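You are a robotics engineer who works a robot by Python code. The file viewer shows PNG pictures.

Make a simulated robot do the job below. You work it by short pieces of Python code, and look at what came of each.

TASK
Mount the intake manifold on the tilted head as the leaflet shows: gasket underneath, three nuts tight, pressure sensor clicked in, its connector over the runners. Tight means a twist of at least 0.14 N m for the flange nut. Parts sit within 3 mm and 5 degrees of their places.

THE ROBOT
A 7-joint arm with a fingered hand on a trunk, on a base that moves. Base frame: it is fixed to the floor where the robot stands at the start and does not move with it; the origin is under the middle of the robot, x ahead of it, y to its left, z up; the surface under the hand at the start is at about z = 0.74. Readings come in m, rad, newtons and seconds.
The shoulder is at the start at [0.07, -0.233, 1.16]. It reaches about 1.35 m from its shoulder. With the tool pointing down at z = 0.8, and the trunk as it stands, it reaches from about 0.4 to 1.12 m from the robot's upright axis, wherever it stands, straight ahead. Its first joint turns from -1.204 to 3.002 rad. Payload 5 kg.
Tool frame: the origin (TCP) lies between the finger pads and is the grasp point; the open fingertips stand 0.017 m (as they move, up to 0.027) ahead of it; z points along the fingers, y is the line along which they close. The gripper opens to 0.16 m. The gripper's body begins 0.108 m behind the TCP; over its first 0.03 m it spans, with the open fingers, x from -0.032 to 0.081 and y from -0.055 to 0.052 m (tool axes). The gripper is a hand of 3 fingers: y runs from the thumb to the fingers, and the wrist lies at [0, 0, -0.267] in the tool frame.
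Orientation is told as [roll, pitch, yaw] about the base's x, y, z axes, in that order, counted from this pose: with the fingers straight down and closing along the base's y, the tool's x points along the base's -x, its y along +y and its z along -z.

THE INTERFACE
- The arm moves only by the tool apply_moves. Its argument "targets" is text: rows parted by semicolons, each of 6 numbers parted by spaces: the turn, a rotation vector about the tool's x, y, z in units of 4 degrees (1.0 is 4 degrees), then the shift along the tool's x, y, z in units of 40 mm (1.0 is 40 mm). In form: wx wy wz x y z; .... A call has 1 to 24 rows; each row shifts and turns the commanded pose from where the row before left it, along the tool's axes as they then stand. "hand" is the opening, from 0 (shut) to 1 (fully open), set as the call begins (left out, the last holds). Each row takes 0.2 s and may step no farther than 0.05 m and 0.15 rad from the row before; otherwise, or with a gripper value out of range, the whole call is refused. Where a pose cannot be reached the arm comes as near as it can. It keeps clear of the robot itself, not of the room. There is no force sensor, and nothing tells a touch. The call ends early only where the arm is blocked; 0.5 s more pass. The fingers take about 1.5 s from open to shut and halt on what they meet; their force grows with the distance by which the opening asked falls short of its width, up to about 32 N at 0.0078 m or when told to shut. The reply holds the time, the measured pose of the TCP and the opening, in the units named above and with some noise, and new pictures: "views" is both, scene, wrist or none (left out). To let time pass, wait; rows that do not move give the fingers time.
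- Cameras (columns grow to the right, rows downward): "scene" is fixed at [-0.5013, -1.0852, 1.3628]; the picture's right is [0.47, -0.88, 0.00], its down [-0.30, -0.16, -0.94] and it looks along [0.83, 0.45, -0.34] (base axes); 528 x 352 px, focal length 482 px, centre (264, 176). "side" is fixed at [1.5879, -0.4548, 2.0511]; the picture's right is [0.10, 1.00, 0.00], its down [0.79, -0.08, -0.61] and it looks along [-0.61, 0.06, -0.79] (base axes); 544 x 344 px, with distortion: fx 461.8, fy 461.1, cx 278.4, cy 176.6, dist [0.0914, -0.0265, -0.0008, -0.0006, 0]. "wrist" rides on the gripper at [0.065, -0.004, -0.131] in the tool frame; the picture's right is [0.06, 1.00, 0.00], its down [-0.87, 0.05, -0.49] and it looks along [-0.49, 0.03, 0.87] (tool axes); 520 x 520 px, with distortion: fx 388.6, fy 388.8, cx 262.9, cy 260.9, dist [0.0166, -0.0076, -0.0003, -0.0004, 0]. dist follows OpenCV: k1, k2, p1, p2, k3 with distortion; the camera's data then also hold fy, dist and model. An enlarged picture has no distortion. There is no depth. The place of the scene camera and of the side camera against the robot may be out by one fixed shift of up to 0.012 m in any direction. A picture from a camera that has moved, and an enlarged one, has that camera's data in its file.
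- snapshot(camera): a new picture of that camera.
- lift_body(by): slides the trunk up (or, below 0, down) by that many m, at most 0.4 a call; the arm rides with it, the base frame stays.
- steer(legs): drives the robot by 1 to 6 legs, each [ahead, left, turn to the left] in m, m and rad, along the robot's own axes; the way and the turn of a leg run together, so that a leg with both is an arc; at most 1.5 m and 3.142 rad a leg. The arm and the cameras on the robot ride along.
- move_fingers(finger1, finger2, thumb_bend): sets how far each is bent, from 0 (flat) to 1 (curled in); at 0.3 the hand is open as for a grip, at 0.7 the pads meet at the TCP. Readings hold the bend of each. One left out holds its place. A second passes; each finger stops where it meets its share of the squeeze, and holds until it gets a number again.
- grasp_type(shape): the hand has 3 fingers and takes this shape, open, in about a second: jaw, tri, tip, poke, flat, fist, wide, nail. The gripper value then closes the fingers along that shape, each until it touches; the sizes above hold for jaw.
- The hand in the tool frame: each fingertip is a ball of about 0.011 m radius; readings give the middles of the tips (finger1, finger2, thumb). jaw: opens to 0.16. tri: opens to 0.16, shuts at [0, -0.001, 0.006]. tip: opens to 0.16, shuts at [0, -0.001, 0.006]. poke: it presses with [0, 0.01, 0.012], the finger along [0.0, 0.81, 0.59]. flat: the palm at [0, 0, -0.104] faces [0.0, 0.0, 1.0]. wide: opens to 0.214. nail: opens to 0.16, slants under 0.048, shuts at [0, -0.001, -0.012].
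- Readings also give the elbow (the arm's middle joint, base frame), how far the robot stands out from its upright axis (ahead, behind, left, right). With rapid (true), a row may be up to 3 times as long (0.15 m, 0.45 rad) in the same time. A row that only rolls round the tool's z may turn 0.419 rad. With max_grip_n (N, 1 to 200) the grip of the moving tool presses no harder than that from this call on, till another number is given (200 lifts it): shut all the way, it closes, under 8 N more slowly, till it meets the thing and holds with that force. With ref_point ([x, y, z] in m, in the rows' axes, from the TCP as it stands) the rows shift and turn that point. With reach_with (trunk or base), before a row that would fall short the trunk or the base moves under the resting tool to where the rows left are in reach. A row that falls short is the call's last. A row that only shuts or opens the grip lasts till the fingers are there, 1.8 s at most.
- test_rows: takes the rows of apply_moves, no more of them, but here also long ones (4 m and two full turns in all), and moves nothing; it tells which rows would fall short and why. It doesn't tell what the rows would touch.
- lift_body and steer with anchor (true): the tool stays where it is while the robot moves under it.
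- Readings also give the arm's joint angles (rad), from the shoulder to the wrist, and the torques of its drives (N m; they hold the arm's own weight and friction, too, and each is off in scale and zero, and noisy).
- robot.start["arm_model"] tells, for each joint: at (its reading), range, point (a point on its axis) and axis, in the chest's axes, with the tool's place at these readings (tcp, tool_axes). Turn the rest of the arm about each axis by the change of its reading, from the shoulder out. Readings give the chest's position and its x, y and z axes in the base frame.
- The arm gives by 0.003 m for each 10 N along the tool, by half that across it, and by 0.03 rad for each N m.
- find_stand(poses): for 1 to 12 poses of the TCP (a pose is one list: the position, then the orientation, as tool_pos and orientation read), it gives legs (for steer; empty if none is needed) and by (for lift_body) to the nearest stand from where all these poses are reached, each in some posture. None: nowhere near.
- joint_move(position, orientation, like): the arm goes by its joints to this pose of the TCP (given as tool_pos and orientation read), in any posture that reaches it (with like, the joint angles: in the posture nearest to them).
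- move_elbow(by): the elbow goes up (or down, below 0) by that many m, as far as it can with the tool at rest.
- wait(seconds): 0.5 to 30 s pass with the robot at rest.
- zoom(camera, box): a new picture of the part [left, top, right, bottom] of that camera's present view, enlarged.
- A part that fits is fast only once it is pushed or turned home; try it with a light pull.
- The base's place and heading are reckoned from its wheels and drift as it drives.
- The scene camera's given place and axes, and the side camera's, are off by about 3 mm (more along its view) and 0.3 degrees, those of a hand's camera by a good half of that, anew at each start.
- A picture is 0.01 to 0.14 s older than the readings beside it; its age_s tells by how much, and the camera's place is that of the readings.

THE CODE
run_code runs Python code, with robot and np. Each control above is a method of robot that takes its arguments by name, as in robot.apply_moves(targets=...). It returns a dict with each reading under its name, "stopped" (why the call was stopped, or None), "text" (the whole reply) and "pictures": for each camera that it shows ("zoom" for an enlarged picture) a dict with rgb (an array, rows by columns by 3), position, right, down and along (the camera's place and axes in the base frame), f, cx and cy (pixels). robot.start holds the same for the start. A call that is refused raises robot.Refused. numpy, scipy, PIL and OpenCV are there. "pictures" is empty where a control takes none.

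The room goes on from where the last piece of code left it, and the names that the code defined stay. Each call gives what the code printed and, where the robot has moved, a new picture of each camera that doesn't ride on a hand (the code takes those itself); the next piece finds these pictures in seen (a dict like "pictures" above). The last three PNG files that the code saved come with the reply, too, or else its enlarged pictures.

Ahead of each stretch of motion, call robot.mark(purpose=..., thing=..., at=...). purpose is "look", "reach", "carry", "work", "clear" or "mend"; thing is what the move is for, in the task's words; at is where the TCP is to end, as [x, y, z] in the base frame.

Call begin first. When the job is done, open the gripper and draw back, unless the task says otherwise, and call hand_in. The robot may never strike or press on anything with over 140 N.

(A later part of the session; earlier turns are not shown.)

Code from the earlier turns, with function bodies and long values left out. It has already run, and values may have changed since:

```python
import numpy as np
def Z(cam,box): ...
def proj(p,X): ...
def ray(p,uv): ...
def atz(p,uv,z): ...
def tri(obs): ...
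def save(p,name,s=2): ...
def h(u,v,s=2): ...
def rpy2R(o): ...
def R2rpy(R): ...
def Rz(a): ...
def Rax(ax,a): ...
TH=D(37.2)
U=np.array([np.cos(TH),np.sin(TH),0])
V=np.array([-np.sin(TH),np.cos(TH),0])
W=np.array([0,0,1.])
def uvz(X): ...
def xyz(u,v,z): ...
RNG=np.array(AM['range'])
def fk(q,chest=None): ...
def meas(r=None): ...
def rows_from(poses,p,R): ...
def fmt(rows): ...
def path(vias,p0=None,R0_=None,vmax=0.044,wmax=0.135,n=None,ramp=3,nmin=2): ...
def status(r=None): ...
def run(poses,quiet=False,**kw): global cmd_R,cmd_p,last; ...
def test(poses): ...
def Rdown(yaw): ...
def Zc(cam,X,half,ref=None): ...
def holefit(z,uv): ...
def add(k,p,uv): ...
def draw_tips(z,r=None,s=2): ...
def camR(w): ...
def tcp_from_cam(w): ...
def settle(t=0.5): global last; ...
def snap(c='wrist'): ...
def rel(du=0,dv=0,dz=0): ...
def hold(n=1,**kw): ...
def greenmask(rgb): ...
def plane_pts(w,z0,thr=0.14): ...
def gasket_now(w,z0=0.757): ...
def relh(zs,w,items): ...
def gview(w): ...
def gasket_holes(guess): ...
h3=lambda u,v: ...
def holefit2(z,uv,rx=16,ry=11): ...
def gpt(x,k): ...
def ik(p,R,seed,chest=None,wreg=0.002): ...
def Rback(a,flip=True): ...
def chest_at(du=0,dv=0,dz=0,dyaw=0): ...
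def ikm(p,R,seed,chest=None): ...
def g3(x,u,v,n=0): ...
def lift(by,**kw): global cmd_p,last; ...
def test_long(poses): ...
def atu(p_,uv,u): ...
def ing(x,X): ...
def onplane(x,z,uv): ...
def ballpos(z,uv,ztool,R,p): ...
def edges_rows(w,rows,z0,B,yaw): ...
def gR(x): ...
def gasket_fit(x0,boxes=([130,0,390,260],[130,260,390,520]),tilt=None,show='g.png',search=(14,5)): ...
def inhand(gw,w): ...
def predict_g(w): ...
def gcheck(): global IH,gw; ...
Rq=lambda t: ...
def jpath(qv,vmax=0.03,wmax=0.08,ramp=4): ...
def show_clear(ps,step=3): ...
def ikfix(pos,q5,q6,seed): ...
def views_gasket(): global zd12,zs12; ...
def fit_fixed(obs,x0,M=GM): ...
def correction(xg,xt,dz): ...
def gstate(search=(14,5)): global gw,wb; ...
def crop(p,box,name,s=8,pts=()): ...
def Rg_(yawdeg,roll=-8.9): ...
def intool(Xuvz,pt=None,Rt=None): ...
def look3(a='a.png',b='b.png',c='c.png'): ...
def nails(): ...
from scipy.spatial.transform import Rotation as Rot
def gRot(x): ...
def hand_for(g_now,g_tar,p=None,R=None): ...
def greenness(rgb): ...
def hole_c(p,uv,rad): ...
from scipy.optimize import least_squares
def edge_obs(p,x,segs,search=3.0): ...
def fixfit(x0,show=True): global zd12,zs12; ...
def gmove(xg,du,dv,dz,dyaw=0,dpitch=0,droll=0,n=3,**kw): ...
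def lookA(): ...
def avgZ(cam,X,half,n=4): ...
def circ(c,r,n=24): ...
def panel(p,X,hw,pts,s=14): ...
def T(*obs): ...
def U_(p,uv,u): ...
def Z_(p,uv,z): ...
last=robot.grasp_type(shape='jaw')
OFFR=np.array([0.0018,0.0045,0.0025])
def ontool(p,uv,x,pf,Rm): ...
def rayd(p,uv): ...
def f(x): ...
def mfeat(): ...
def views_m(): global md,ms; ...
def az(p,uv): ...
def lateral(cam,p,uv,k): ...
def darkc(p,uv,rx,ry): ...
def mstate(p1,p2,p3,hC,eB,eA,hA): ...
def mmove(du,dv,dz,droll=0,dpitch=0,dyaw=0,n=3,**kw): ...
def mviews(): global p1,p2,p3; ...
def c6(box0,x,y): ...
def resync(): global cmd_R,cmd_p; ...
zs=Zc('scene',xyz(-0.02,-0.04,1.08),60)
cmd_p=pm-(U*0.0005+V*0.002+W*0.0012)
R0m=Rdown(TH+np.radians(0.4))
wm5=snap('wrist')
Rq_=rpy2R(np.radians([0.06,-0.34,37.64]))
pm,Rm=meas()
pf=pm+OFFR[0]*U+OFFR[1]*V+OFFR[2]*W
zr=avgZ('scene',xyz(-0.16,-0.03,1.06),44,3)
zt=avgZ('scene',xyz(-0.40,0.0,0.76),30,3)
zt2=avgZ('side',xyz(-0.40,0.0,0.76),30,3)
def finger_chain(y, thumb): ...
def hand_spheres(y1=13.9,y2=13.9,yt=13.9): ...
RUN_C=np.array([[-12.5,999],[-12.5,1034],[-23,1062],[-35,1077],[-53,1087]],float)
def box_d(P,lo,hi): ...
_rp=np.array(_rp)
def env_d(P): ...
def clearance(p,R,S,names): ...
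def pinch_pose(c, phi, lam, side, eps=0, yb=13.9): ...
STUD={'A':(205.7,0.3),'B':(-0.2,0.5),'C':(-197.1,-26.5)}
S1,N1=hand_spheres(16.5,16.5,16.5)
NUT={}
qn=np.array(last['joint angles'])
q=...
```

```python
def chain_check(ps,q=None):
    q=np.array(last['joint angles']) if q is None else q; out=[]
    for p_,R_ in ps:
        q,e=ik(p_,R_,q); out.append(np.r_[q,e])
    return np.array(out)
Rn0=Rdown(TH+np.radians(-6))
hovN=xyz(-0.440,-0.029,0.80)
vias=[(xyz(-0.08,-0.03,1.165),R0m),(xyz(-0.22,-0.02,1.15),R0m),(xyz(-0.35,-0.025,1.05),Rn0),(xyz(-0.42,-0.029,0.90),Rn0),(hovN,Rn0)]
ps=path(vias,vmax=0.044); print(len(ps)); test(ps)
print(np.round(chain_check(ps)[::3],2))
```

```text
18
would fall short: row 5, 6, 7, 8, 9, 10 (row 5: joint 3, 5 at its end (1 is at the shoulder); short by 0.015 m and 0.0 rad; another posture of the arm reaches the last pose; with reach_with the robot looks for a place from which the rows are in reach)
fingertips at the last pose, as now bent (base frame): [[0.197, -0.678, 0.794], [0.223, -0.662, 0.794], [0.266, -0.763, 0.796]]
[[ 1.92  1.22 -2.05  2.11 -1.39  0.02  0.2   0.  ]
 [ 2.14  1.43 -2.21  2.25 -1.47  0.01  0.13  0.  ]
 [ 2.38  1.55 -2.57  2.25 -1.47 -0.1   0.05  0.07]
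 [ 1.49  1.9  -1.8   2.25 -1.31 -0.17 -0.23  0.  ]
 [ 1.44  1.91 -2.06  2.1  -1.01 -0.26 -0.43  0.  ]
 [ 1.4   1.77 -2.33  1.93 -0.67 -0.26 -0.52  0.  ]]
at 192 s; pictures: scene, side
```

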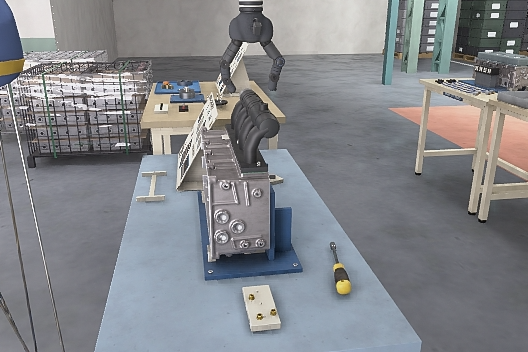

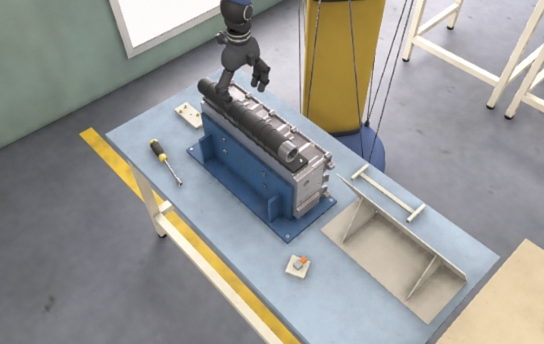

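```python
RN=np.array(RNG)
def ik_null(p,R,chest,n=24,seed=0):
    rg=np.random.default_rng(seed); out=[]
    for i in range(n):
        s=RN[:,0]+rg.random(7)*(RN[:,1]-RN[:,0])
        q,e=ik(p,R,s,chest,wreg=1e-4)
        if e<1e-3: out.append(q)
    return out
def margin(q): return np.min(np.minimum(q[:6]-RN[:6,0],RN[:6,1]-q[:6]))
import time; t0=time.time()
for nm,P_ in [('C hi',(-0.197,-0.03,1.23)),('B hi',(0,0,1.23)),('A hi',(0.205,0,1.23)),('C lo',(-0.197,-0.03,1.02))]:
    sols=ik_null(xyz(*P_),Rdown(TH),chest_at(),30)
    sols.sort(key=lambda q:q[0]); print(nm,len(sols))
    for q in sols[::2]: print('   ',np.round(q,2),round(margin(q),2),'elbow',np.round(fk(q,chest_at())[2][3],2))
print(time.time()-t0)
```

```text
C hi 12
    [-0.11  2.33 -0.41  2.33 -0.68  0.23  0.1 ] 0.18 elbow [ 0.15 -0.66  1.9 ]
    [ 0.19  1.89 -0.3   2.32 -1.29  0.16  0.04] 0.18 elbow [ 0.07 -0.78  1.7 ]
    [ 0.35  1.77 -0.35  2.31 -1.46  0.14  0.03] 0.01 elbow [ 0.07 -0.79  1.63]
    [ 0.36  1.76 -0.35  2.31 -1.46  0.14  0.03] 0.01 elbow [ 0.07 -0.79  1.63]
    [ 1.81 -0.15  1.64  2.31  1.38  0.15  0.32] 0.08 elbow [ 0.62 -0.19  1.66]
    [2.42 0.08 2.22 2.33 0.52 0.24 0.24] 0.18 elbow [ 0.45 -0.32  1.94]
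B hi 11
    [-0.72  2.09  0.6   2.22 -1.2   0.2   0.36] 0.27 elbow [ 0.29 -0.72  1.73]
    [-0.62  2.18  0.43  2.22 -1.05  0.22  0.38] 0.29 elbow [ 0.29 -0.69  1.78]
    [-0.5   2.57  0.    2.24 -0.53  0.29  0.46] 0.0 elbow [ 0.33 -0.55  1.93]
    [ 2.06  1.19 -2.03  2.2  -1.47  0.14  0.33] 0.0 elbow [ 0.29 -0.75  1.63]
    [ 2.12 -0.4   2.1   2.22  1.04  0.22  0.74] 0.0 elbow [ 0.53 -0.05  1.79]
    [ 2.45 -0.1   2.57  2.24  0.44  0.3   0.64] 0.0 elbow [ 0.45 -0.21  1.94]
A hi 12
    [-0.88  2.52  0.62  1.91 -0.93  0.36  0.49] 0.05 elbow [ 0.45 -0.55  1.81]
    [ 1.84  0.84 -1.83  1.86 -1.47  0.15  0.36] 0.0 elbow [ 0.46 -0.63  1.63]
    [ 1.84  0.84 -1.83  1.86 -1.47  0.15  0.36] 0.0 elbow [ 0.46 -0.63  1.63]
    [ 1.84  0.84 -1.83  1.86 -1.47  0.15  0.36] 0.0 elbow [ 0.46 -0.63  1.63]
    [ 1.85  0.83 -1.84  1.86 -1.46  0.16  0.36] 0.01 elbow [ 0.46 -0.63  1.63]
    [ 2.29  0.6  -2.57  1.92 -0.89  0.37  0.51] 0.0 elbow [ 0.45 -0.54  1.82]
C lo 14
    [-0.67  2.23 -0.3   2.21 -0.42 -0.09  0.08] 0.3 elbow [ 0.31 -0.69  1.77]
    [-0.61  1.54  0.24  2.18 -1.28 -0.23 -0.08] 0.18 elbow [ 0.1 -0.8  1.5]
    [-0.4   1.7  -0.1   2.19 -1.09 -0.18 -0.05] 0.32 elbow [ 0.13 -0.8   1.58]
    [ 0.28  1.58 -0.67  2.19 -1.24 -0.22 -0.07] 0.23 elbow [ 0.1  -0.8   1.52]
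    [ 1.4  -0.14  1.78  2.17  1.47 -0.27  0.46] 0.0 elbow [ 0.62 -0.19  1.43]
    [ 1.95  1.58 -2.34  2.19 -1.26 -0.22 -0.08] 0.21 elbow [ 0.1  -0.8   1.51]
    [ 2.18  0.43  2.57  2.22  0.25 -0.08  0.24] 0.0 elbow [ 0.5  -0.49  1.79]
37.74040937423706
at 192 s; pictures: none, as the robot has not moved
```

```python
def tiltV(a,R): return Rax(V,np.radians(a))@R
print((tiltV(-15,R0m)[:,2])@U)
vias=[(xyz(-0.07,-0.03,1.16),tiltV(-8,R0m)),(xyz(-0.20,-0.02,1.145),tiltV(-20,R0m)),(xyz(-0.33,-0.025,1.05),tiltV(-15,Rn0)),(xyz(-0.415,-0.029,0.90),tiltV(-3,Rn0)),(hovN,Rn0)]
ps=path(vias,vmax=0.044); print(len(ps)); test(ps)
print(np.round(chain_check(ps)[::3],2))
```

```text
0.25881904510252074
18
every row is in reach
fingertips at the last pose, as now bent (base frame): [[0.197, -0.678, 0.794], [0.223, -0.663, 0.794], [0.266, -0.763, 0.796]]
[[ 1.92  1.24 -2.05  2.11 -1.37  0.02  0.19  0.  ]
 [ 1.98  1.61 -2.01  2.28 -1.35 -0.04  0.01  0.  ]
 [ 1.96  1.99 -1.96  2.31 -1.34 -0.04 -0.3   0.  ]
 [ 1.9   2.12 -2.05  2.2  -1.29 -0.12 -0.47  0.  ]
 [ 1.88  2.09 -2.27  2.07 -1.18 -0.27 -0.59  0.  ]
 [ 1.82  1.92 -2.57  1.92 -0.85 -0.31 -0.62  0.  ]]
at 192 s; pictures: scene, side
```

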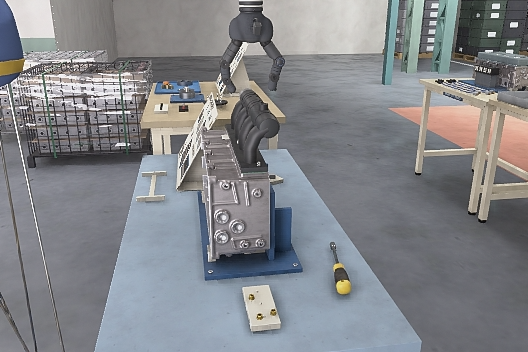

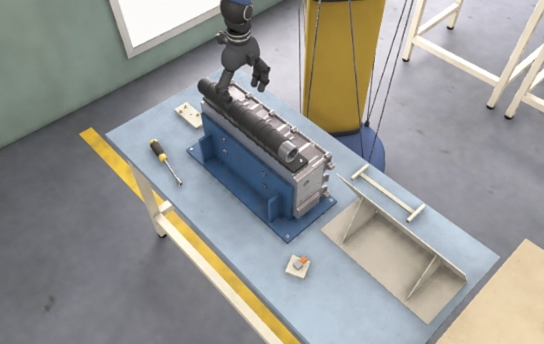

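```python
robot.mark(purpose='reach', thing='flange nut', at=list(map(float,xyz(-0.440,-0.029,0.757))))
last=robot.grasp_type(shape='nail')
r=run(ps,hand=0.008/0.16,max_grip_n=200); settle(0.5); status()
wn1=snap('wrist'); save(wn1,'a.png',2)
zn1=avgZ('scene',xyz(-0.44,-0.025,0.83),56,2); q=dict(zn1); q['rgb']=(255*(zn1['rgb']/255)**0.7).astype(np.uint8); save(q,'b.png',3)
zn2=Z('wrist',[200,170,330,300]); q=dict(zn2); q['rgb']=(255*(zn2['rgb']/255)**0.7).astype(np.uint8); save(q,'c.png',2)
```

```text
t 197.5 stopped None uvz [-0.4394 -0.0259  0.8021] rpy [-0.11 -0.11 31.28] w 0.0078 | err mm [0.6  3.12 2.1 ] deg [-0.04 -0.16  0.08]
   q [1.511, 1.756, -2.482, 1.909, -0.623, -0.274, -0.538] elbow [-0.0116, -0.7913, 1.5076] trunk [-0.92, 0.02]
   tips [[0.0152, 0.0147, -0.0129], [-0.0152, 0.0149, -0.0122], [0.0001, -0.0161, -0.0133]] tau [3.69, 3.68, 11.28, 5.97, 0.33, -0.29, 0.13]
t 198.0 stopped None uvz [-0.4379 -0.0269  0.8022] rpy [-0.11 -0.17 31.28] w 0.0078 | err mm [2.09 2.11 2.2 ] deg [-0.01 -0.21  0.08]
   q [1.511, 1.756, -2.482, 1.909, -0.623, -0.274, -0.538] elbow [-0.0116, -0.7913, 1.5076] trunk [-0.92, 0.02]
   tips [[0.0152, 0.0147, -0.0129], [-0.0152, 0.0149, -0.0122], [0.0001, -0.0161, -0.0133]] tau [3.31, 2.3, 9.23, 4.56, 0.01, -0.12, 0.04]
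at 198 s; pictures: scene, side, a.png, b.png, c.png
```

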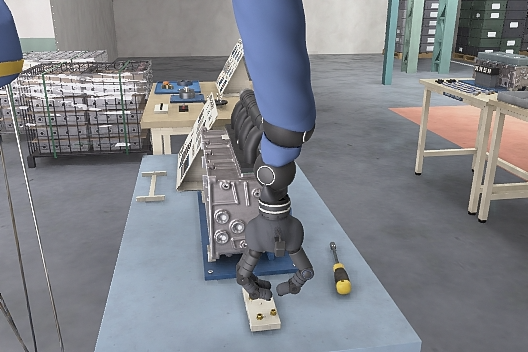

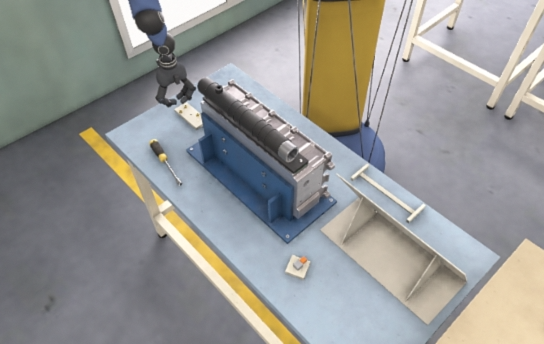

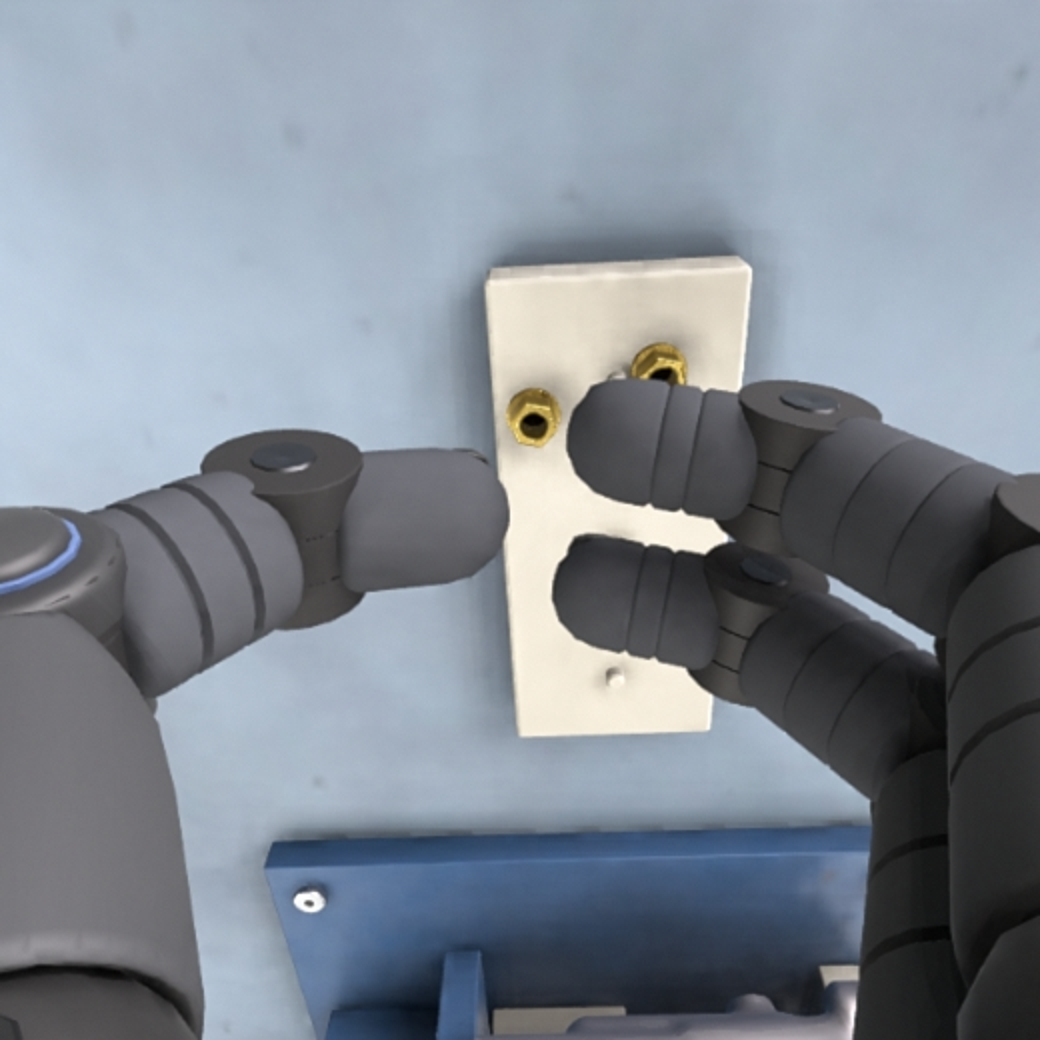

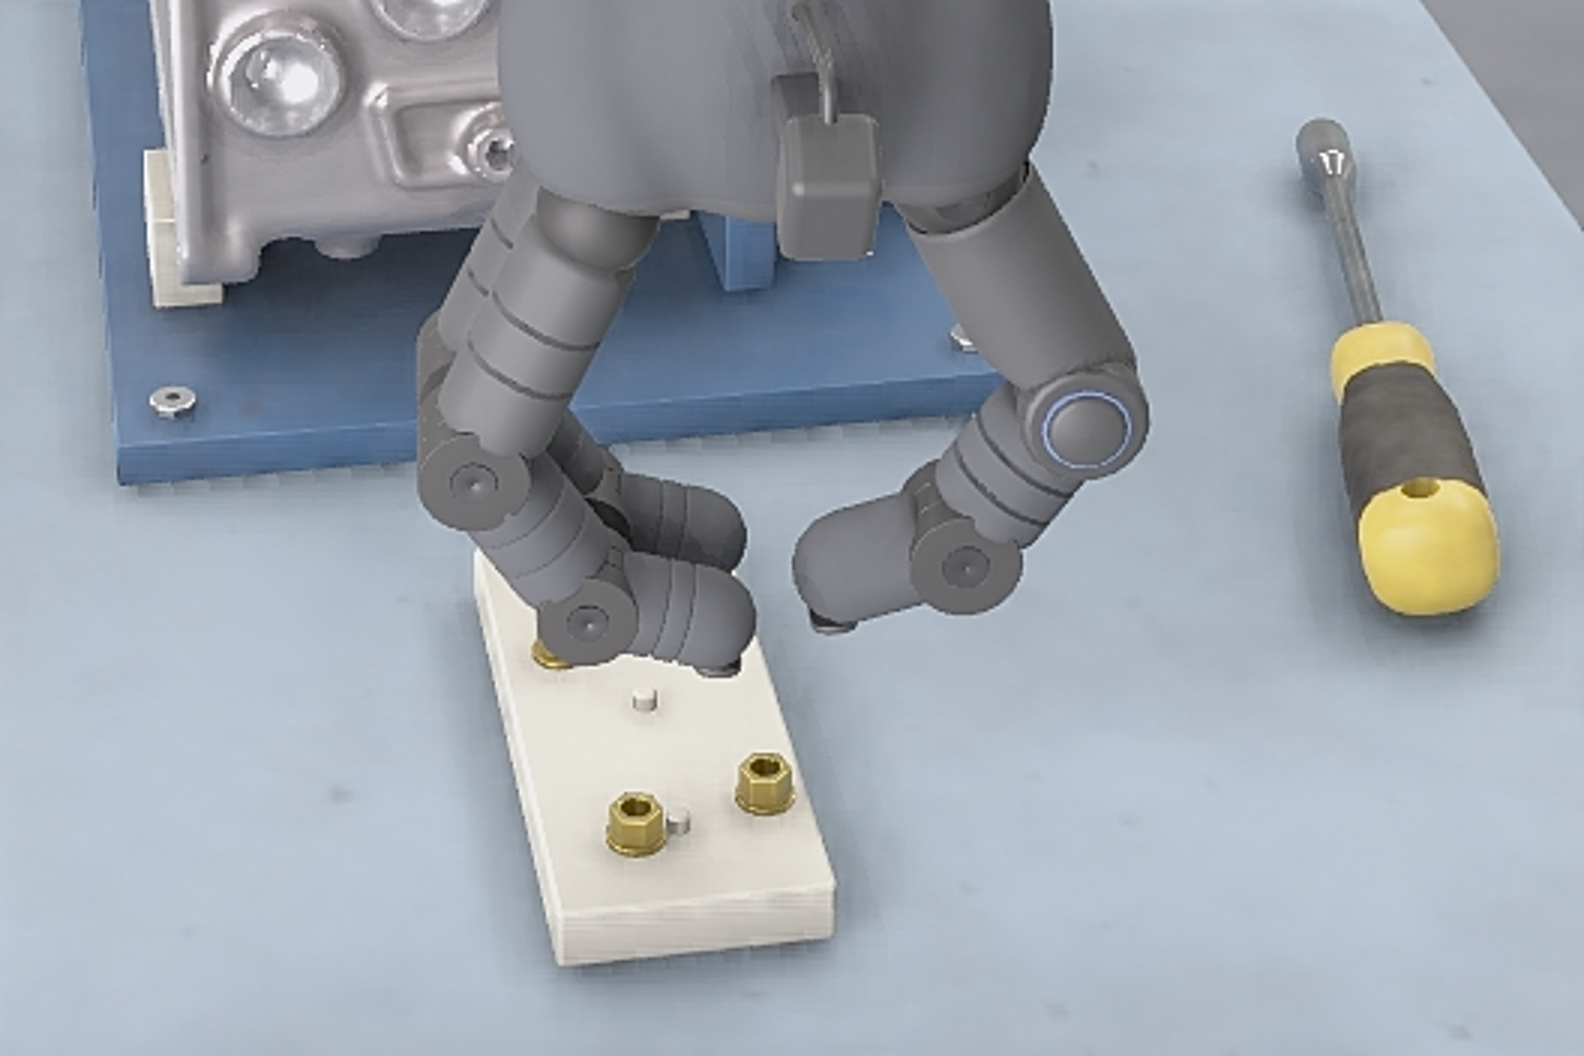

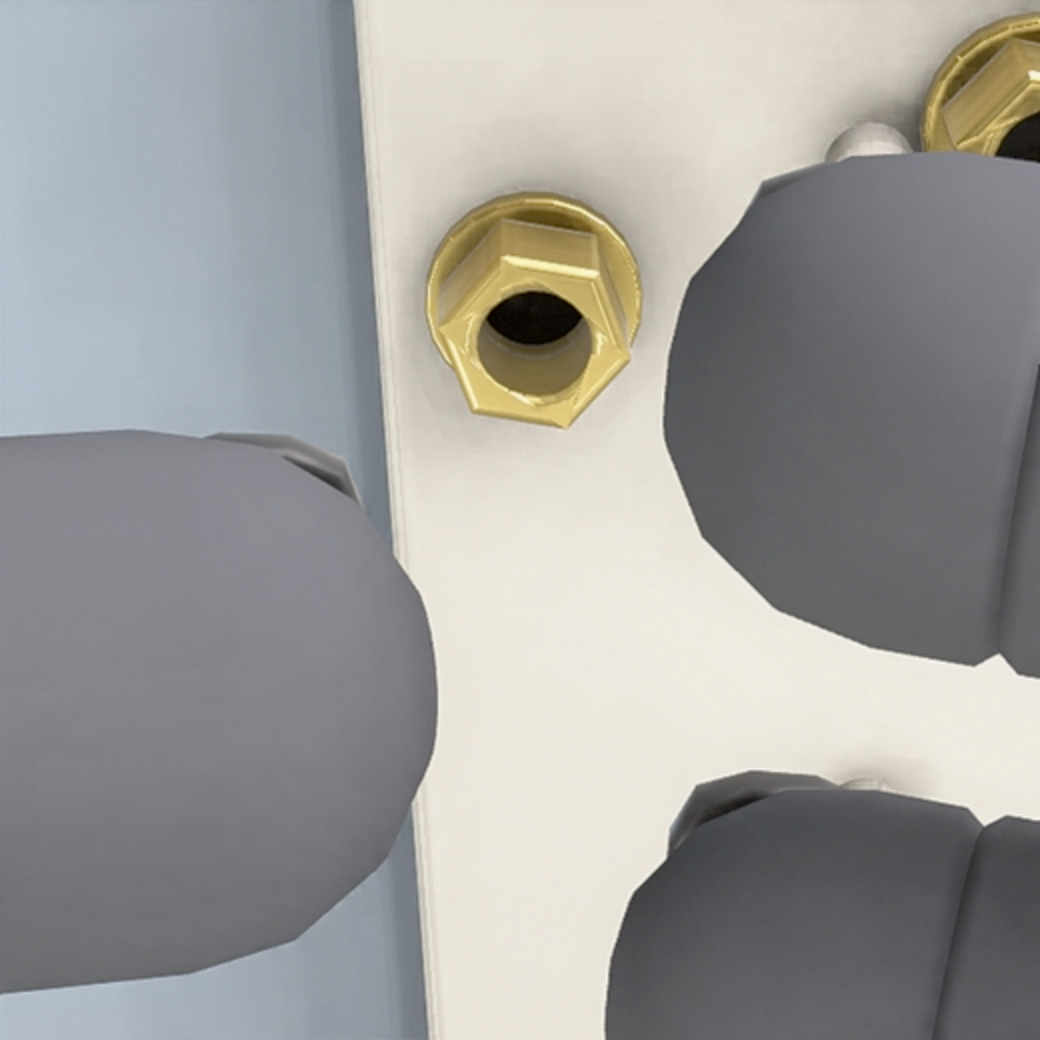

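```python
def tool_at(p,uv,z):
    pc,Rc=tcp_from_cam(p0cam) ; o=np.array(p['position']); d=rayd(p,uv)
    t=(z-Rc[:,2]@(o-pc))/(Rc[:,2]@d); return np.round(1000*Rc.T@(o+t*d-pc),1)
p0cam=wn1; pc,Rc=tcp_from_cam(wn1); print('cam tcp',np.round(1000*uvz(pc),1),'cmd',np.round(1000*uvz(cmd_p),1))
print('thumb nail',[tool_at(zn2,h(*c),-0.0012).tolist() for c in [(205,437),(293,435),(347,458),(362,505)]])
print('f2 nail',[tool_at(zn2,h(*c),-0.001).tolist() for c in [(835,781),(755,770),(695,785),(668,835)]])
print('f1 nail',[tool_at(zn2,h(*c),-0.001).tolist() for c in [(763,183),(840,161)]])
def sph_fit(p,pts,r0,c0):
    pc,Rc=tcp_from_cam(p0cam); o=Rc.T@(np.array(p['position'])-pc)
    ds=[Rc.T@rayd(p,h(*c)) for c in pts]
    f=lambda x:[np.linalg.norm(np.cross(np.array([x[0],x[1],c0[2]])-o,d/np.linalg.norm(d)))-x[2] for d in ds]
    s=least_squares(f,[c0[0],c0[1],r0]); return np.round(1000*s.x,1),np.round(1000*np.abs(s.fun).max(),2)
print('thumb ball',sph_fit(zn2,[(135,430),(280,453),(392,553),(425,600),(437,675),(435,745),(388,857),(297,940),(190,972)],0.011,(0,-0.016,-0.013)))
print('f1 ball',sph_fit(zn2,[(930,152),(840,162),(690,278),(667,365),(664,435),(702,535),(775,607),(870,648)],0.011,(0.015,0.015,-0.0125)))
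pf=pc+0.0035*U+0.006*V+0.0045*W
for nm,uv,x in [('f ball',(706,618),0.015),('f DIP',(588,624),0.026),('f PIP',(472,483),0.027),('t ball',(846,563),0),('t DIP',(966,568),0.012),('t PIP',(1088,428),0.015),('t nail',(832,630),0.005),('f nail',(717,675),0.02)]:
    print(nm,ontool(zn1,h3(*uv),x,pf,Rc))
cs=[(506,256),(599,271),(629,360),(568,428),(472,412),(441,326)]
for z in (0.757,0.759,0.761):
    P_=np.array([Z_(zn2,h(*c),z) for c in cs]); d=P_[:,:2]-P_[:,:2].mean(0)
    an=np.degrees(np.angle(np.mean(np.exp(6j*np.arctan2(d[:,1],d[:,0]))))/6)
    print(z,'top c',np.round(P_.mean(0),1),'corner az',round(an,1),'R',np.round(np.hypot(*d.T).mean(),2),'flange c',Z_(zn2,h(534,297),z-0.0075),'tray',Z_(wn1,h(488,283),z-0.0086),Z_(wn1,h(751,266),z-0.0086),Z_(wn1,h(519,736),z-0.0086))
```

```text
cam tcp [-439.5  -27.1  800.6] cmd [-440.  -29.  800.]
thumb nail [[6.0, -14.0, -1.2], [6.3, -10.0, -1.2], [5.3, -7.5, -1.2], [3.0, -6.7, -1.2]]
f2 nail [[-10.4, 16.8, -1.0], [-10.0, 12.8, -1.0], [-11.1, 10.0, -1.0], [-14.0, 8.9, -1.0]]
f1 nail [[19.5, 10.1, -1.0], [20.7, 13.4, -1.0]]
thumb ball (array([ -1.2, -14.5,  11.8]), np.float64(0.21))
f1 ball (array([14.6, 15.9, 10.2]), np.float64(0.19))
f ball [ 15.   14.7 -11.3]
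f DIP [ 26.   39.7 -18.2]
f PIP [ 27.   63.  -53.3]
t ball [  0.  -16.  -13.7]
t DIP [ 12.  -40.1 -19.5]
t PIP [ 15.  -64.4 -54.3]
t nail [  5.  -12.7  -0.5]
f nail [20.  12.7 -0.6]
0.757 top c [-432.2  -25.6  757. ] corner az 17.4 R 5.87 flange c [-432.2  -25.6  749.5] tray [-464.4  -35.1  748.4] [-465.8   24.9  748.4] [-322.   -34.2  748.4]
0.759 top c [-433.   -25.6  759. ] corner az 17.0 R 5.82 flange c [-433.   -25.6  751.5] tray [-464.8  -35.   750.4] [-466.2   24.4  750.4] [-324.   -34.1  750.4]
0.761 top c [-433.8  -25.6  761. ] corner az 17.2 R 5.73 flange c [-433.8  -25.6  753.5] tray [-465.3  -34.9  752.4] [-466.7   23.9  752.4] [-326.   -34.   752.4]
at 198 s; pictures: none, as the robot has not moved
```

```python
def nail_spheres(dy=0.0):
    S=[];names=[]
    for nm,x,sg,ch,rad in (('f1',15,1,[(11,-12.3),(36.3,-18),(61,-52.5),(37.3,-110)],(10.5,11,12.5,13)),('f2',-15,1,[(11,-12.3),(36.3,-18),(61,-52.5),(37.3,-110)],(10.5,11,12.5,13)),('th',0,-1,[(12.1,-13.1),(36.3,-19),(62,-53.5),(37,-110)],(11.5,12.5,15,15))):
        ch=np.array(ch,float); ch[0,0]+=dy; ch[1,0]+=dy; ch[2,0]+=0.6*dy
        for i in range(3):
            for t in np.linspace(0,1,6)[:-1]:
                a=ch[i]*(1-t)+ch[i+1]*t
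                S.append([x,sg*a[0],a[1],rad[i]*(1-t)+rad[i+1]*t]); names.append(nm+str(i))
        for dx in (-5.5,5.5):
            for yy in (-6,3): S.append([x+dx,sg*(ch[0,0]+yy),-1,1.2]); names.append(nm+'n')
    S0,N0=hand_spheres()
    for s_,n_ in zip(S0,N0):
        if n_ in ('palm','cam','box','wrist'): S.append(list(s_)); names.append(n_)
    return np.array(S,float),names
RUN_C[:,0]=[-11,-11,-22,-34,-53]
_rp=np.array([RUN_C[i]*(1-t)+RUN_C[i+1]*t for i in range(4) for t in np.linspace(0,1,8)])
TH_P=np.radians(29)
def npinch(c,phi,lam,side,eps=0):
    m=np.array([8.15*side,-0.2,-0.8]); e1=np.array([side*np.sin(TH_P),np.cos(TH_P),0]); e3=np.array([0,0,1.]); Tt=np.array([e1,np.cross(e3,e1),e3]).T
    ph,la,ep=np.radians([phi,lam,eps])
    w1=np.array([np.cos(ph)*np.cos(ep),np.sin(ph)*np.cos(ep),np.sin(ep)]); w3=np.array([0,0,-1.])+w1*w1[2]; w3/=np.linalg.norm(w3)
    w3=Rot.from_rotvec(w1*la).apply(w3); Tw=np.array([w1,np.cross(w3,w1),w3]).T
    R=Tw@Tt.T; return np.array(c)-R@m,R
S2,N2=nail_spheres(2.5)
HBm=np.array([U,V,W]).T
for k in 'CAB':
    res=[]
    for side in (1,-1):
        for phi in range(0,360,5):
            for lam in range(-80,81,10):
                p,R=npinch((*STUD[k],1012.4),phi,lam,side)
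                cl=clearance(p,R,S2,N2); res.append((round(float(cl[0]),1),side,phi,lam,cl[1],cl[2],np.round(-R[:,2],2).tolist(),np.round(np.degrees(R2rpy(HBm@R))).tolist()))
    globals()['RES'+k]=res
    print(k)
    for L_ in (0,10,20,30,40,50,60,70,80):
        rr=sorted([r for r in res if abs(r[3])==L_],key=lambda r:-r[0])
        seen2=set()
        for r in rr:
            key=(r[1],r[2]//90)
            if key in seen2 or r[0]<(-6 if k=='B' else 1): continue
            seen2.add(key); print('  ',r)
            if len(seen2)>=3: break
```

```text
C
   (8.2, 1, 290, 0, 'plenum', 'f12', [-0.0, -0.0, 1.0], [0.0, 0.0, -152.0])
   (1.3, -1, 75, 0, 'plenum', 'th2', [-0.0, -0.0, 1.0], [0.0, 0.0, 51.0])
   (11.1, 1, 290, 10, 'flange', 'thn', [-0.16, -0.06, 0.98], [-5.0, 9.0, -152.0])
   (5.5, -1, 80, -10, 'runner', 'f20', [-0.17, 0.03, 0.98], [-5.0, -9.0, 57.0])
   (8.5, 1, 280, 20, 'flange', 'f2n', [-0.34, -0.06, 0.94], [-10.0, 17.0, -163.0])
   (7.5, -1, 85, -20, 'runner', 'f2n', [-0.34, 0.03, 0.94], [-10.0, -17.0, 63.0])
   (5.0, -1, 90, -20, 'plenum', 'th2', [-0.34, 0.0, 0.94], [-10.0, -17.0, 68.0])
   (5.5, 1, 275, 30, 'flange', 'f2n', [-0.5, -0.04, 0.87], [-16.0, 26.0, -170.0])
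   (5.5, -1, 80, -30, 'flange', 'f1n', [-0.49, 0.09, 0.87], [-16.0, -26.0, 60.0])
   (5.4, -1, 90, -30, 'flange', 'f1n', [-0.5, 0.0, 0.87], [-16.0, -26.0, 70.0])
   (2.8, 1, 165, -40, 'runner', 'f2n', [-0.17, -0.62, 0.77], [22.0, -34.0, 76.0])
   (2.5, 1, 275, 40, 'flange', 'f2n', [-0.64, -0.06, 0.77], [-22.0, 34.0, -174.0])
   (2.5, -1, 80, -40, 'flange', 'f1n', [-0.63, 0.11, 0.77], [-22.0, -34.0, 63.0])
   (3.3, 1, 165, -50, 'runner', 'f2n', [-0.2, -0.74, 0.64], [30.0, -42.0, 71.0])
   (2.9, -1, 245, 50, 'runner', 'f1n', [-0.69, 0.32, 0.64], [30.0, 42.0, -127.0])
   (3.5, 1, 160, -60, 'runner', 'f2n', [-0.3, -0.81, 0.5], [40.0, -49.0, 59.0])
   (2.1, -1, 275, 60, 'runner', 'f1n', [-0.86, -0.08, 0.5], [40.0, 49.0, -90.0])
   (1.7, -1, 265, 60, 'flange', 'th1', [-0.86, 0.08, 0.5], [40.0, 49.0, -100.0])
   (5.6, -1, 290, 70, 'flange', 'f2n', [-0.88, -0.32, 0.34], [53.0, 55.0, -64.0])
   (4.8, 1, 120, -70, 'flange', 'th0', [-0.81, -0.47, 0.34], [53.0, -55.0, 9.0])
   (4.4, 1, 80, -70, 'flange', 'th0', [-0.93, 0.16, 0.34], [53.0, -55.0, -31.0])
   (5.3, 1, 60, -80, 'flange', 'f1n', [-0.85, 0.49, 0.17], [70.0, -59.0, -65.0])
   (5.3, -1, 300, 80, 'flange', 'f2n', [-0.85, -0.49, 0.17], [70.0, 59.0, -40.0])
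   (2.5, 1, 120, -80, 'flange', 'th0', [-0.85, -0.49, 0.17], [70.0, -59.0, -5.0])
A
   (8.3, -1, 300, 0, 'plenum', 'f22', [-0.0, -0.0, 1.0], [0.0, 0.0, -84.0])
   (4.8, 1, 160, 0, 'runner', 'f10', [-0.0, -0.0, 1.0], [0.0, 0.0, 78.0])
   (10.5, -1, 280, -10, 'flange', 'f1n', [0.17, 0.03, 0.98], [-5.0, -9.0, -103.0])
   (9.1, 1, 150, 10, 'flange', 'f2n', [0.09, 0.15, 0.98], [-5.0, 9.0, 68.0])
   (1.5, -1, 265, -10, 'plenum', 'f22', [0.17, -0.02, 0.98], [-5.0, -9.0, -118.0])
   (7.6, -1, 265, -20, 'flange', 'f1n', [0.34, -0.03, 0.94], [-10.0, -17.0, -117.0])
   (7.6, -1, 270, -20, 'flange', 'f1n', [0.34, -0.0, 0.94], [-10.0, -17.0, -112.0])
   (5.8, 1, 145, 20, 'flange', 'f2n', [0.2, 0.28, 0.94], [-10.0, 17.0, 62.0])
   (4.4, 1, 350, -30, 'runner', 'th0', [0.09, 0.49, 0.87], [16.0, -26.0, -95.0])
   (4.4, -1, 260, -30, 'flange', 'f1n', [0.49, -0.09, 0.87], [-16.0, -26.0, -120.0])
   (4.4, -1, 270, -30, 'flange', 'f1n', [0.5, -0.0, 0.87], [-16.0, -26.0, -110.0])
   (6.8, 1, 345, -40, 'runner', 'thn', [0.17, 0.62, 0.77], [22.0, -34.0, -104.0])
   (5.7, -1, 65, 40, 'runner', 'f1n', [0.58, -0.27, 0.77], [22.0, 34.0, 48.0])
   (2.2, -1, 90, 40, 'runner', 'f1n', [0.64, -0.0, 0.77], [22.0, 34.0, 73.0])
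   (6.9, 1, 335, -50, 'flange', 'f1n', [0.32, 0.69, 0.64], [30.0, -42.0, -119.0])
   (5.5, -1, 90, 50, 'runner', 'f1n', [0.77, -0.0, 0.64], [30.0, 42.0, 78.0])
   (4.5, -1, 85, 50, 'flange', 'th1', [0.76, -0.07, 0.64], [30.0, 42.0, 73.0])
   (6.2, 1, 335, -60, 'flange', 'f1n', [0.37, 0.78, 0.5], [40.0, -49.0, -126.0])
   (6.2, -1, 105, 60, 'flange', 'f2n', [0.84, 0.22, 0.5], [40.0, 49.0, 100.0])
   (1.1, -1, 85, 60, 'flange', 'th1', [0.86, -0.08, 0.5], [40.0, 49.0, 80.0])
   (5.6, -1, 145, 70, 'flange', 'f2n', [0.54, 0.77, 0.34], [53.0, 55.0, 151.0])
   (3.2, 1, 340, -70, 'flange', 'th0', [0.32, 0.88, 0.34], [53.0, -55.0, -131.0])
   (5.3, -1, 165, 80, 'flange', 'f2n', [0.25, 0.95, 0.17], [70.0, 59.0, -175.0])
B
   (-5.3, 1, 195, 30, 'runner', 'th1', [-0.13, 0.48, 0.87], [-16.0, 26.0, 110.0])
   (-5.5, -1, 345, -30, 'runner', 'th1', [0.13, 0.48, 0.87], [-16.0, -26.0, -35.0])
   (-3.8, -1, 345, -40, 'runner', 'f21', [0.17, 0.62, 0.77], [-22.0, -34.0, -32.0])
   (-3.9, 1, 195, 40, 'runner', 'f11', [-0.17, 0.62, 0.77], [-22.0, 34.0, 106.0])
   (-2.0, 1, 10, -50, 'runner', 'f21', [-0.13, 0.75, 0.64], [30.0, -42.0, -84.0])
   (-2.4, -1, 170, 50, 'runner', 'f11', [0.13, 0.75, 0.64], [30.0, 42.0, 158.0])
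   (-4.2, 1, 190, 50, 'flange', 'f2n', [-0.13, 0.75, 0.64], [-30.0, 42.0, 96.0])
   (-1.1, 1, 5, -60, 'runner', 'f11', [-0.08, 0.86, 0.5], [40.0, -49.0, -96.0])
   (-1.1, -1, 170, 60, 'runner', 'th1', [0.15, 0.85, 0.5], [40.0, 49.0, 165.0])
   (-4.6, -1, 180, 60, 'runner', 'f21', [0.0, 0.87, 0.5], [40.0, 49.0, 175.0])
   (-2.9, 1, 0, -70, 'flange', 'th1', [-0.0, 0.94, 0.34], [53.0, -55.0, -111.0])
   (-2.9, -1, 180, 70, 'flange', 'th1', [0.0, 0.94, 0.34], [53.0, 55.0, -174.0])
   (-3.7, -1, 175, 70, 'flange', 'th1', [0.08, 0.94, 0.34], [53.0, 55.0, -179.0])
   (-4.5, 1, 355, -80, 'flange', 'th1', [0.09, 0.98, 0.17], [70.0, -59.0, -130.0])
   (-4.5, -1, 185, 80, 'flange', 'th1', [-0.09, 0.98, 0.17], [70.0, 59.0, -155.0])
at 198 s; pictures: none, as the robot has not moved
```

```python
def clr_path(k,phi,lam,side,offs):
    p,R=npinch((*STUD[k],1012.4),phi,lam,side)
    return min((clearance(p+np.array(o),R,S2,N2) for o in offs),key=lambda c:c[0])
offs=[(0,0,z) for z in (-2,0,5,10,15,20)]
for lam in (-10,-15,-20):
    print(lam,[(phi,round(float(clr_path('C',phi,lam,-1,offs)[0]),1)) for phi in range(70,96,5)])
for lam in (5,10,15):
    print('A',lam,[(phi,round(float(clr_path('A',phi,lam,1,offs)[0]),1)) for phi in range(140,166,5)])
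CAMB=np.array([-0.9,1.3,0.0])   # true tool origin in the camera-derived tool frame, mm
def cmd_for(c_mm,phi,lam,side,camerr):
    p,R=npinch(c_mm,phi,lam,side); Rb=HBm@R
    return xyz(*(p/1000))-Rb@CAMB/1000-camerr,Rb
camerr=pc-cmd_p
LAMC=-13
pN,RN_=cmd_for((-433.1,-25.6,750.7+5.6),47.2,LAMC,-1,camerr)
print(uvz(pN),np.degrees(R2rpy(RN_)))
ps=path([(pN+W*0.02,RN_),(pN+W*0.007,RN_)],vmax=0.015,wmax=0.08)
r=run(ps); settle(0.5)
def nutviews():
    global wn,zw,zsn,p0cam
    wn=snap('wrist'); p0cam=wn
    zw=Z('wrist',[215,195,315,295]); q=dict(zw); q['rgb']=(255*(zw['rgb']/255)**0.7).astype(np.uint8); save(q,'a.png',2)
    zsn=avgZ('scene',cmd_p+V*0.004,30,2); q=dict(zsn); q['rgb']=(255*(zsn['rgb']/255)**0.7).astype(np.uint8); save(q,'b.png',3)
nutviews()
```

```text
-10 [(70, 2.8), (75, 4.2), (80, 3.9), (85, -1.0), (90, -5.9), (95, -10.8)]
-15 [(70, 3.8), (75, 5.1), (80, 6.4), (85, 3.1), (90, -1.8), (95, -6.6)]
-20 [(70, 4.7), (75, 5.7), (80, 6.6), (85, 7.2), (90, 2.5), (95, -2.3)]
A 5 [(140, 0.0), (145, 3.4), (150, 6.6), (155, 7.2), (160, 5.8), (165, 4.1)]
A 10 [(140, 1.6), (145, 4.8), (150, 7.1), (155, 7.1), (160, 6.7), (165, 5.0)]
A 15 [(140, 3.2), (145, 5.4), (150, 5.4), (155, 5.4), (160, 5.4), (165, 5.4)]
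[-0.4424 -0.0266  0.7532] [ -6.3864 -11.3468  24.0351]
t 199.9 stopped None uvz [-0.4431 -0.0236  0.7594] rpy [ -6.42 -11.52  23.95] w 0.0079 | err mm [-0.65  3.04 -0.82] deg [ 0.04 -0.17 -0.09]
   q [1.173, 1.669, -2.468, 1.881, -0.047, -0.283, -0.476] elbow [0.0297, -0.7906, 1.5164] trunk [-0.92, 0.02]
   tips [[0.0152, 0.0147, -0.0129], [-0.0152, 0.0149, -0.0122], [0.0001, -0.0161, -0.0133]] tau [1.66, 17.69, 7.24, 4.62, 1.24, -0.09, 0.0]
at 200 s; pictures: scene, side, a.png, b.png
```

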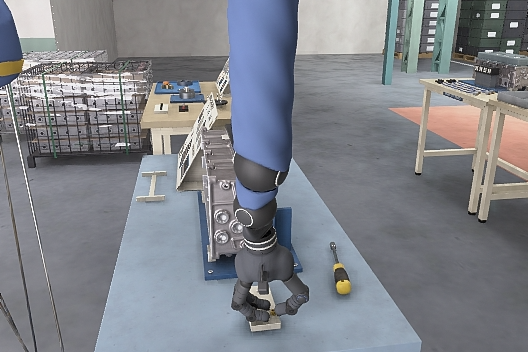

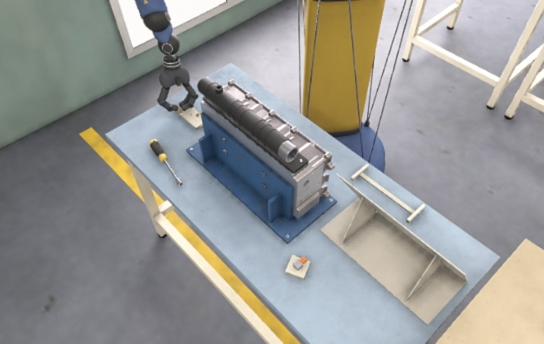

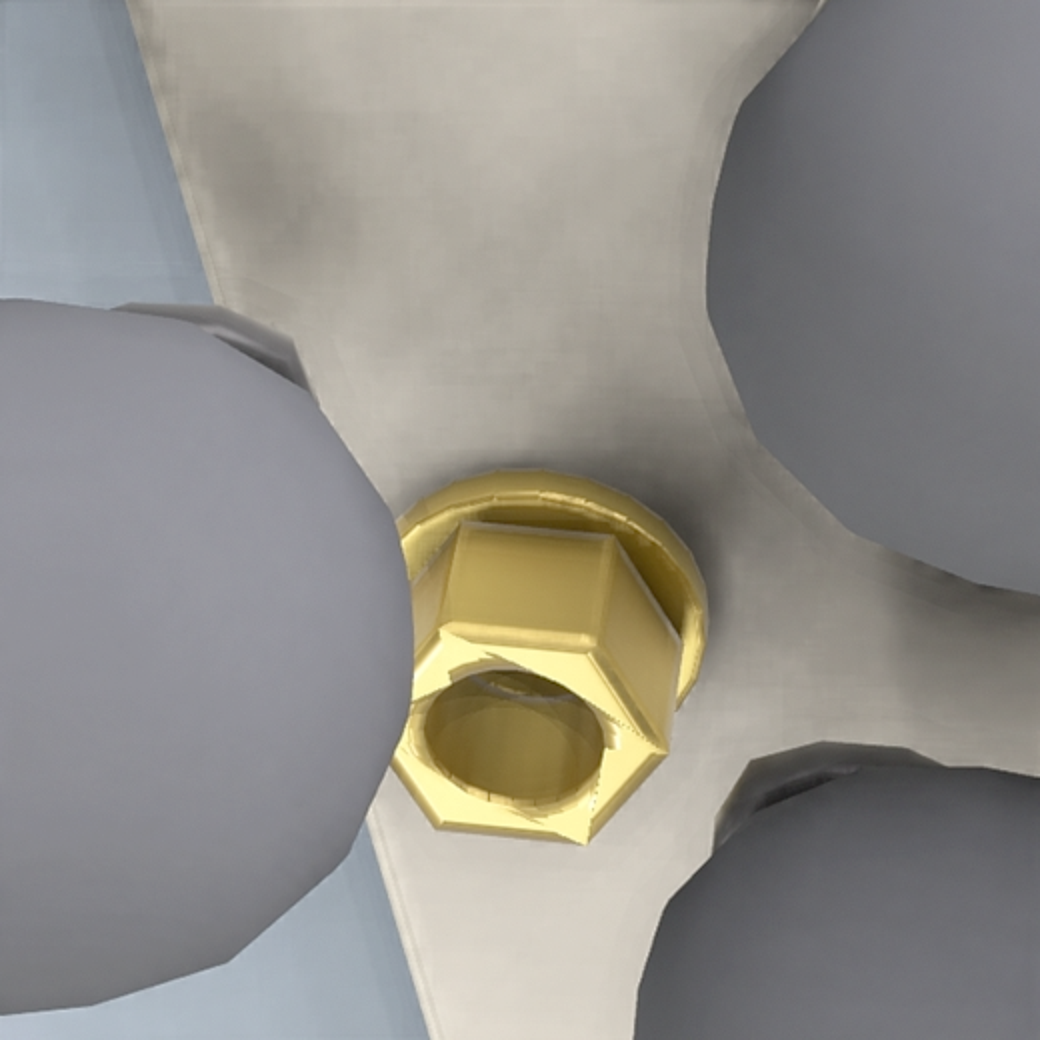

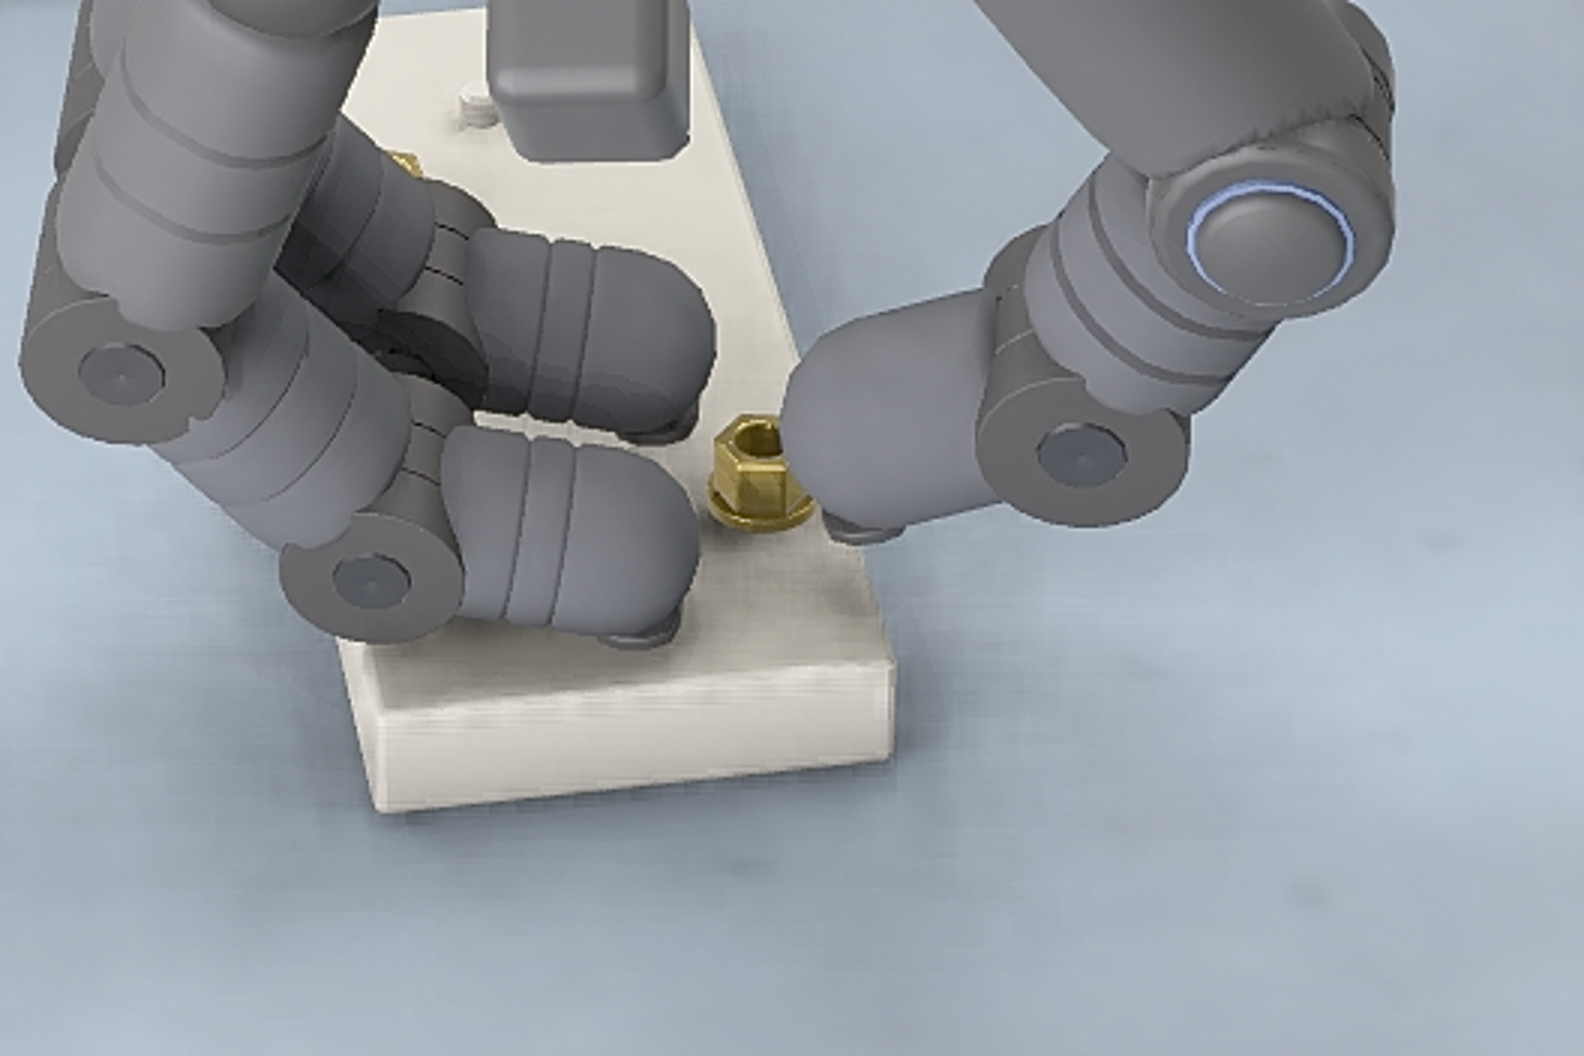

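```python
def hexc(p,cs,z):
    P_=np.array([atz(p,h(*c),z) for c in cs]); 
    Q=np.array([uvz(x)[:2] for x in P_])*1000
    f=lambda x:np.hypot(*(Q-x[:2]).T)-x[2]
    s=least_squares(f,[*Q.mean(0),5.8]); d=Q-s.x[:2]
    an=np.degrees(np.angle(np.mean(np.exp(6j*np.arctan2(d[:,1],d[:,0]))))/6)
    return s.x,an
cs=[(441,630),(594,654),(667,750),(586,845),(437,828)]
pc,Rc=tcp_from_cam(wn)
for z in (0.757,0.7593,0.761): 
    x,an=hexc(zw,cs,z); X=xyz(x[0]/1000,x[1]/1000,z)
    print(z,np.round(x,2),round(an,1),'top in true tool',np.round(1000*Rc.T@(X-pc)-CAMB,1))
x,an=hexc(zw,cs,0.7593); dray=Rc.T@(xyz(x[0]/1000,x[1]/1000,0.7593)-np.array(zw['position'])); dray/=np.linalg.norm(dray); oray=Rc.T@(np.array(zw['position'])-pc)-CAMB/1000
tips=np.array([[0.015,0.0148,-0.0123],[-0.015,0.0148,-0.0123],[0,-0.0158,-0.0131]]); rad=[0.0102,0.0102,0.0115]
sil={0:[(699,545),(690,595),(680,490),(640,457)],1:[(716,340),(707,385),(695,280),(660,255)],2:[(780,420),(790,475),(800,365),(830,335)]}
nut_s=atz(zsn,h3(761,438),NUT[3][2]/1000)
def hand_fit(zsn,sil,tips,nut_s,oray,dray,Rc,p0):
    o=np.array(zsn['position'])
    def f(t):
        res=[]
        for i,pts in sil.items():
            for c in pts:
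                d=rayd(zsn,h3(*c)); d=d/np.linalg.norm(d); res.append(np.linalg.norm(np.cross(t+Rc@tips[i]-o,d))-rad[i])
        v=Rc.T@(nut_s-t)-oray; res+=list(2*(v-dray*(v@dray)))
        return np.array(res)*1000
    s=least_squares(f,p0,x_scale=1e-3); return s.x,np.round(s.fun,1)
t,res=hand_fit(zsn,sil,tips,nut_s,oray,dray,Rc,pc)
print(res,'hand(fixed)-cam',np.round(1000*HBm.T@(t-pc),1),'nut top in tool',np.round(1000*Rc.T@(nut_s-t),1))
pin=t+Rc@np.array([-0.00815,-0.0002,-0.0008]); need=nut_s-W*0.003-pin; print('need',np.round(1000*HBm.T@need,1))
```

```text
0.757 [-428.86  -27.13    5.85] 17.9 top in true tool [-12.8   0.1   3.9]
0.7593 [-430.8   -26.47    5.73] 17.9 top in true tool [-11.2   0.    1.3]
0.761 [-432.24  -25.99    5.65] 17.9 top in true tool [-10.1  -0.   -0.7]
[ 0.   0.7 -0.4 -0.3  0.1  0.1  0.5  0.5  0.2  0.3  0.1  0.3  0.   0.1
  0. ] hand(fixed)-cam [5.  5.4 1.4] nut top in tool [-9.1 -0.  -2.4]
need [ 0.6  0.2 -1.3]
at 200 s; pictures: none, as the robot has not moved
```

```python
zdn=avgZ('side',cmd_p+V*0.004,22,3); q=dict(zdn); q['rgb']=(255*(zdn['rgb']/255)**0.7).astype(np.uint8); save(q,'a.png',3)
```

```text
at 200 s; pictures: a.png
```

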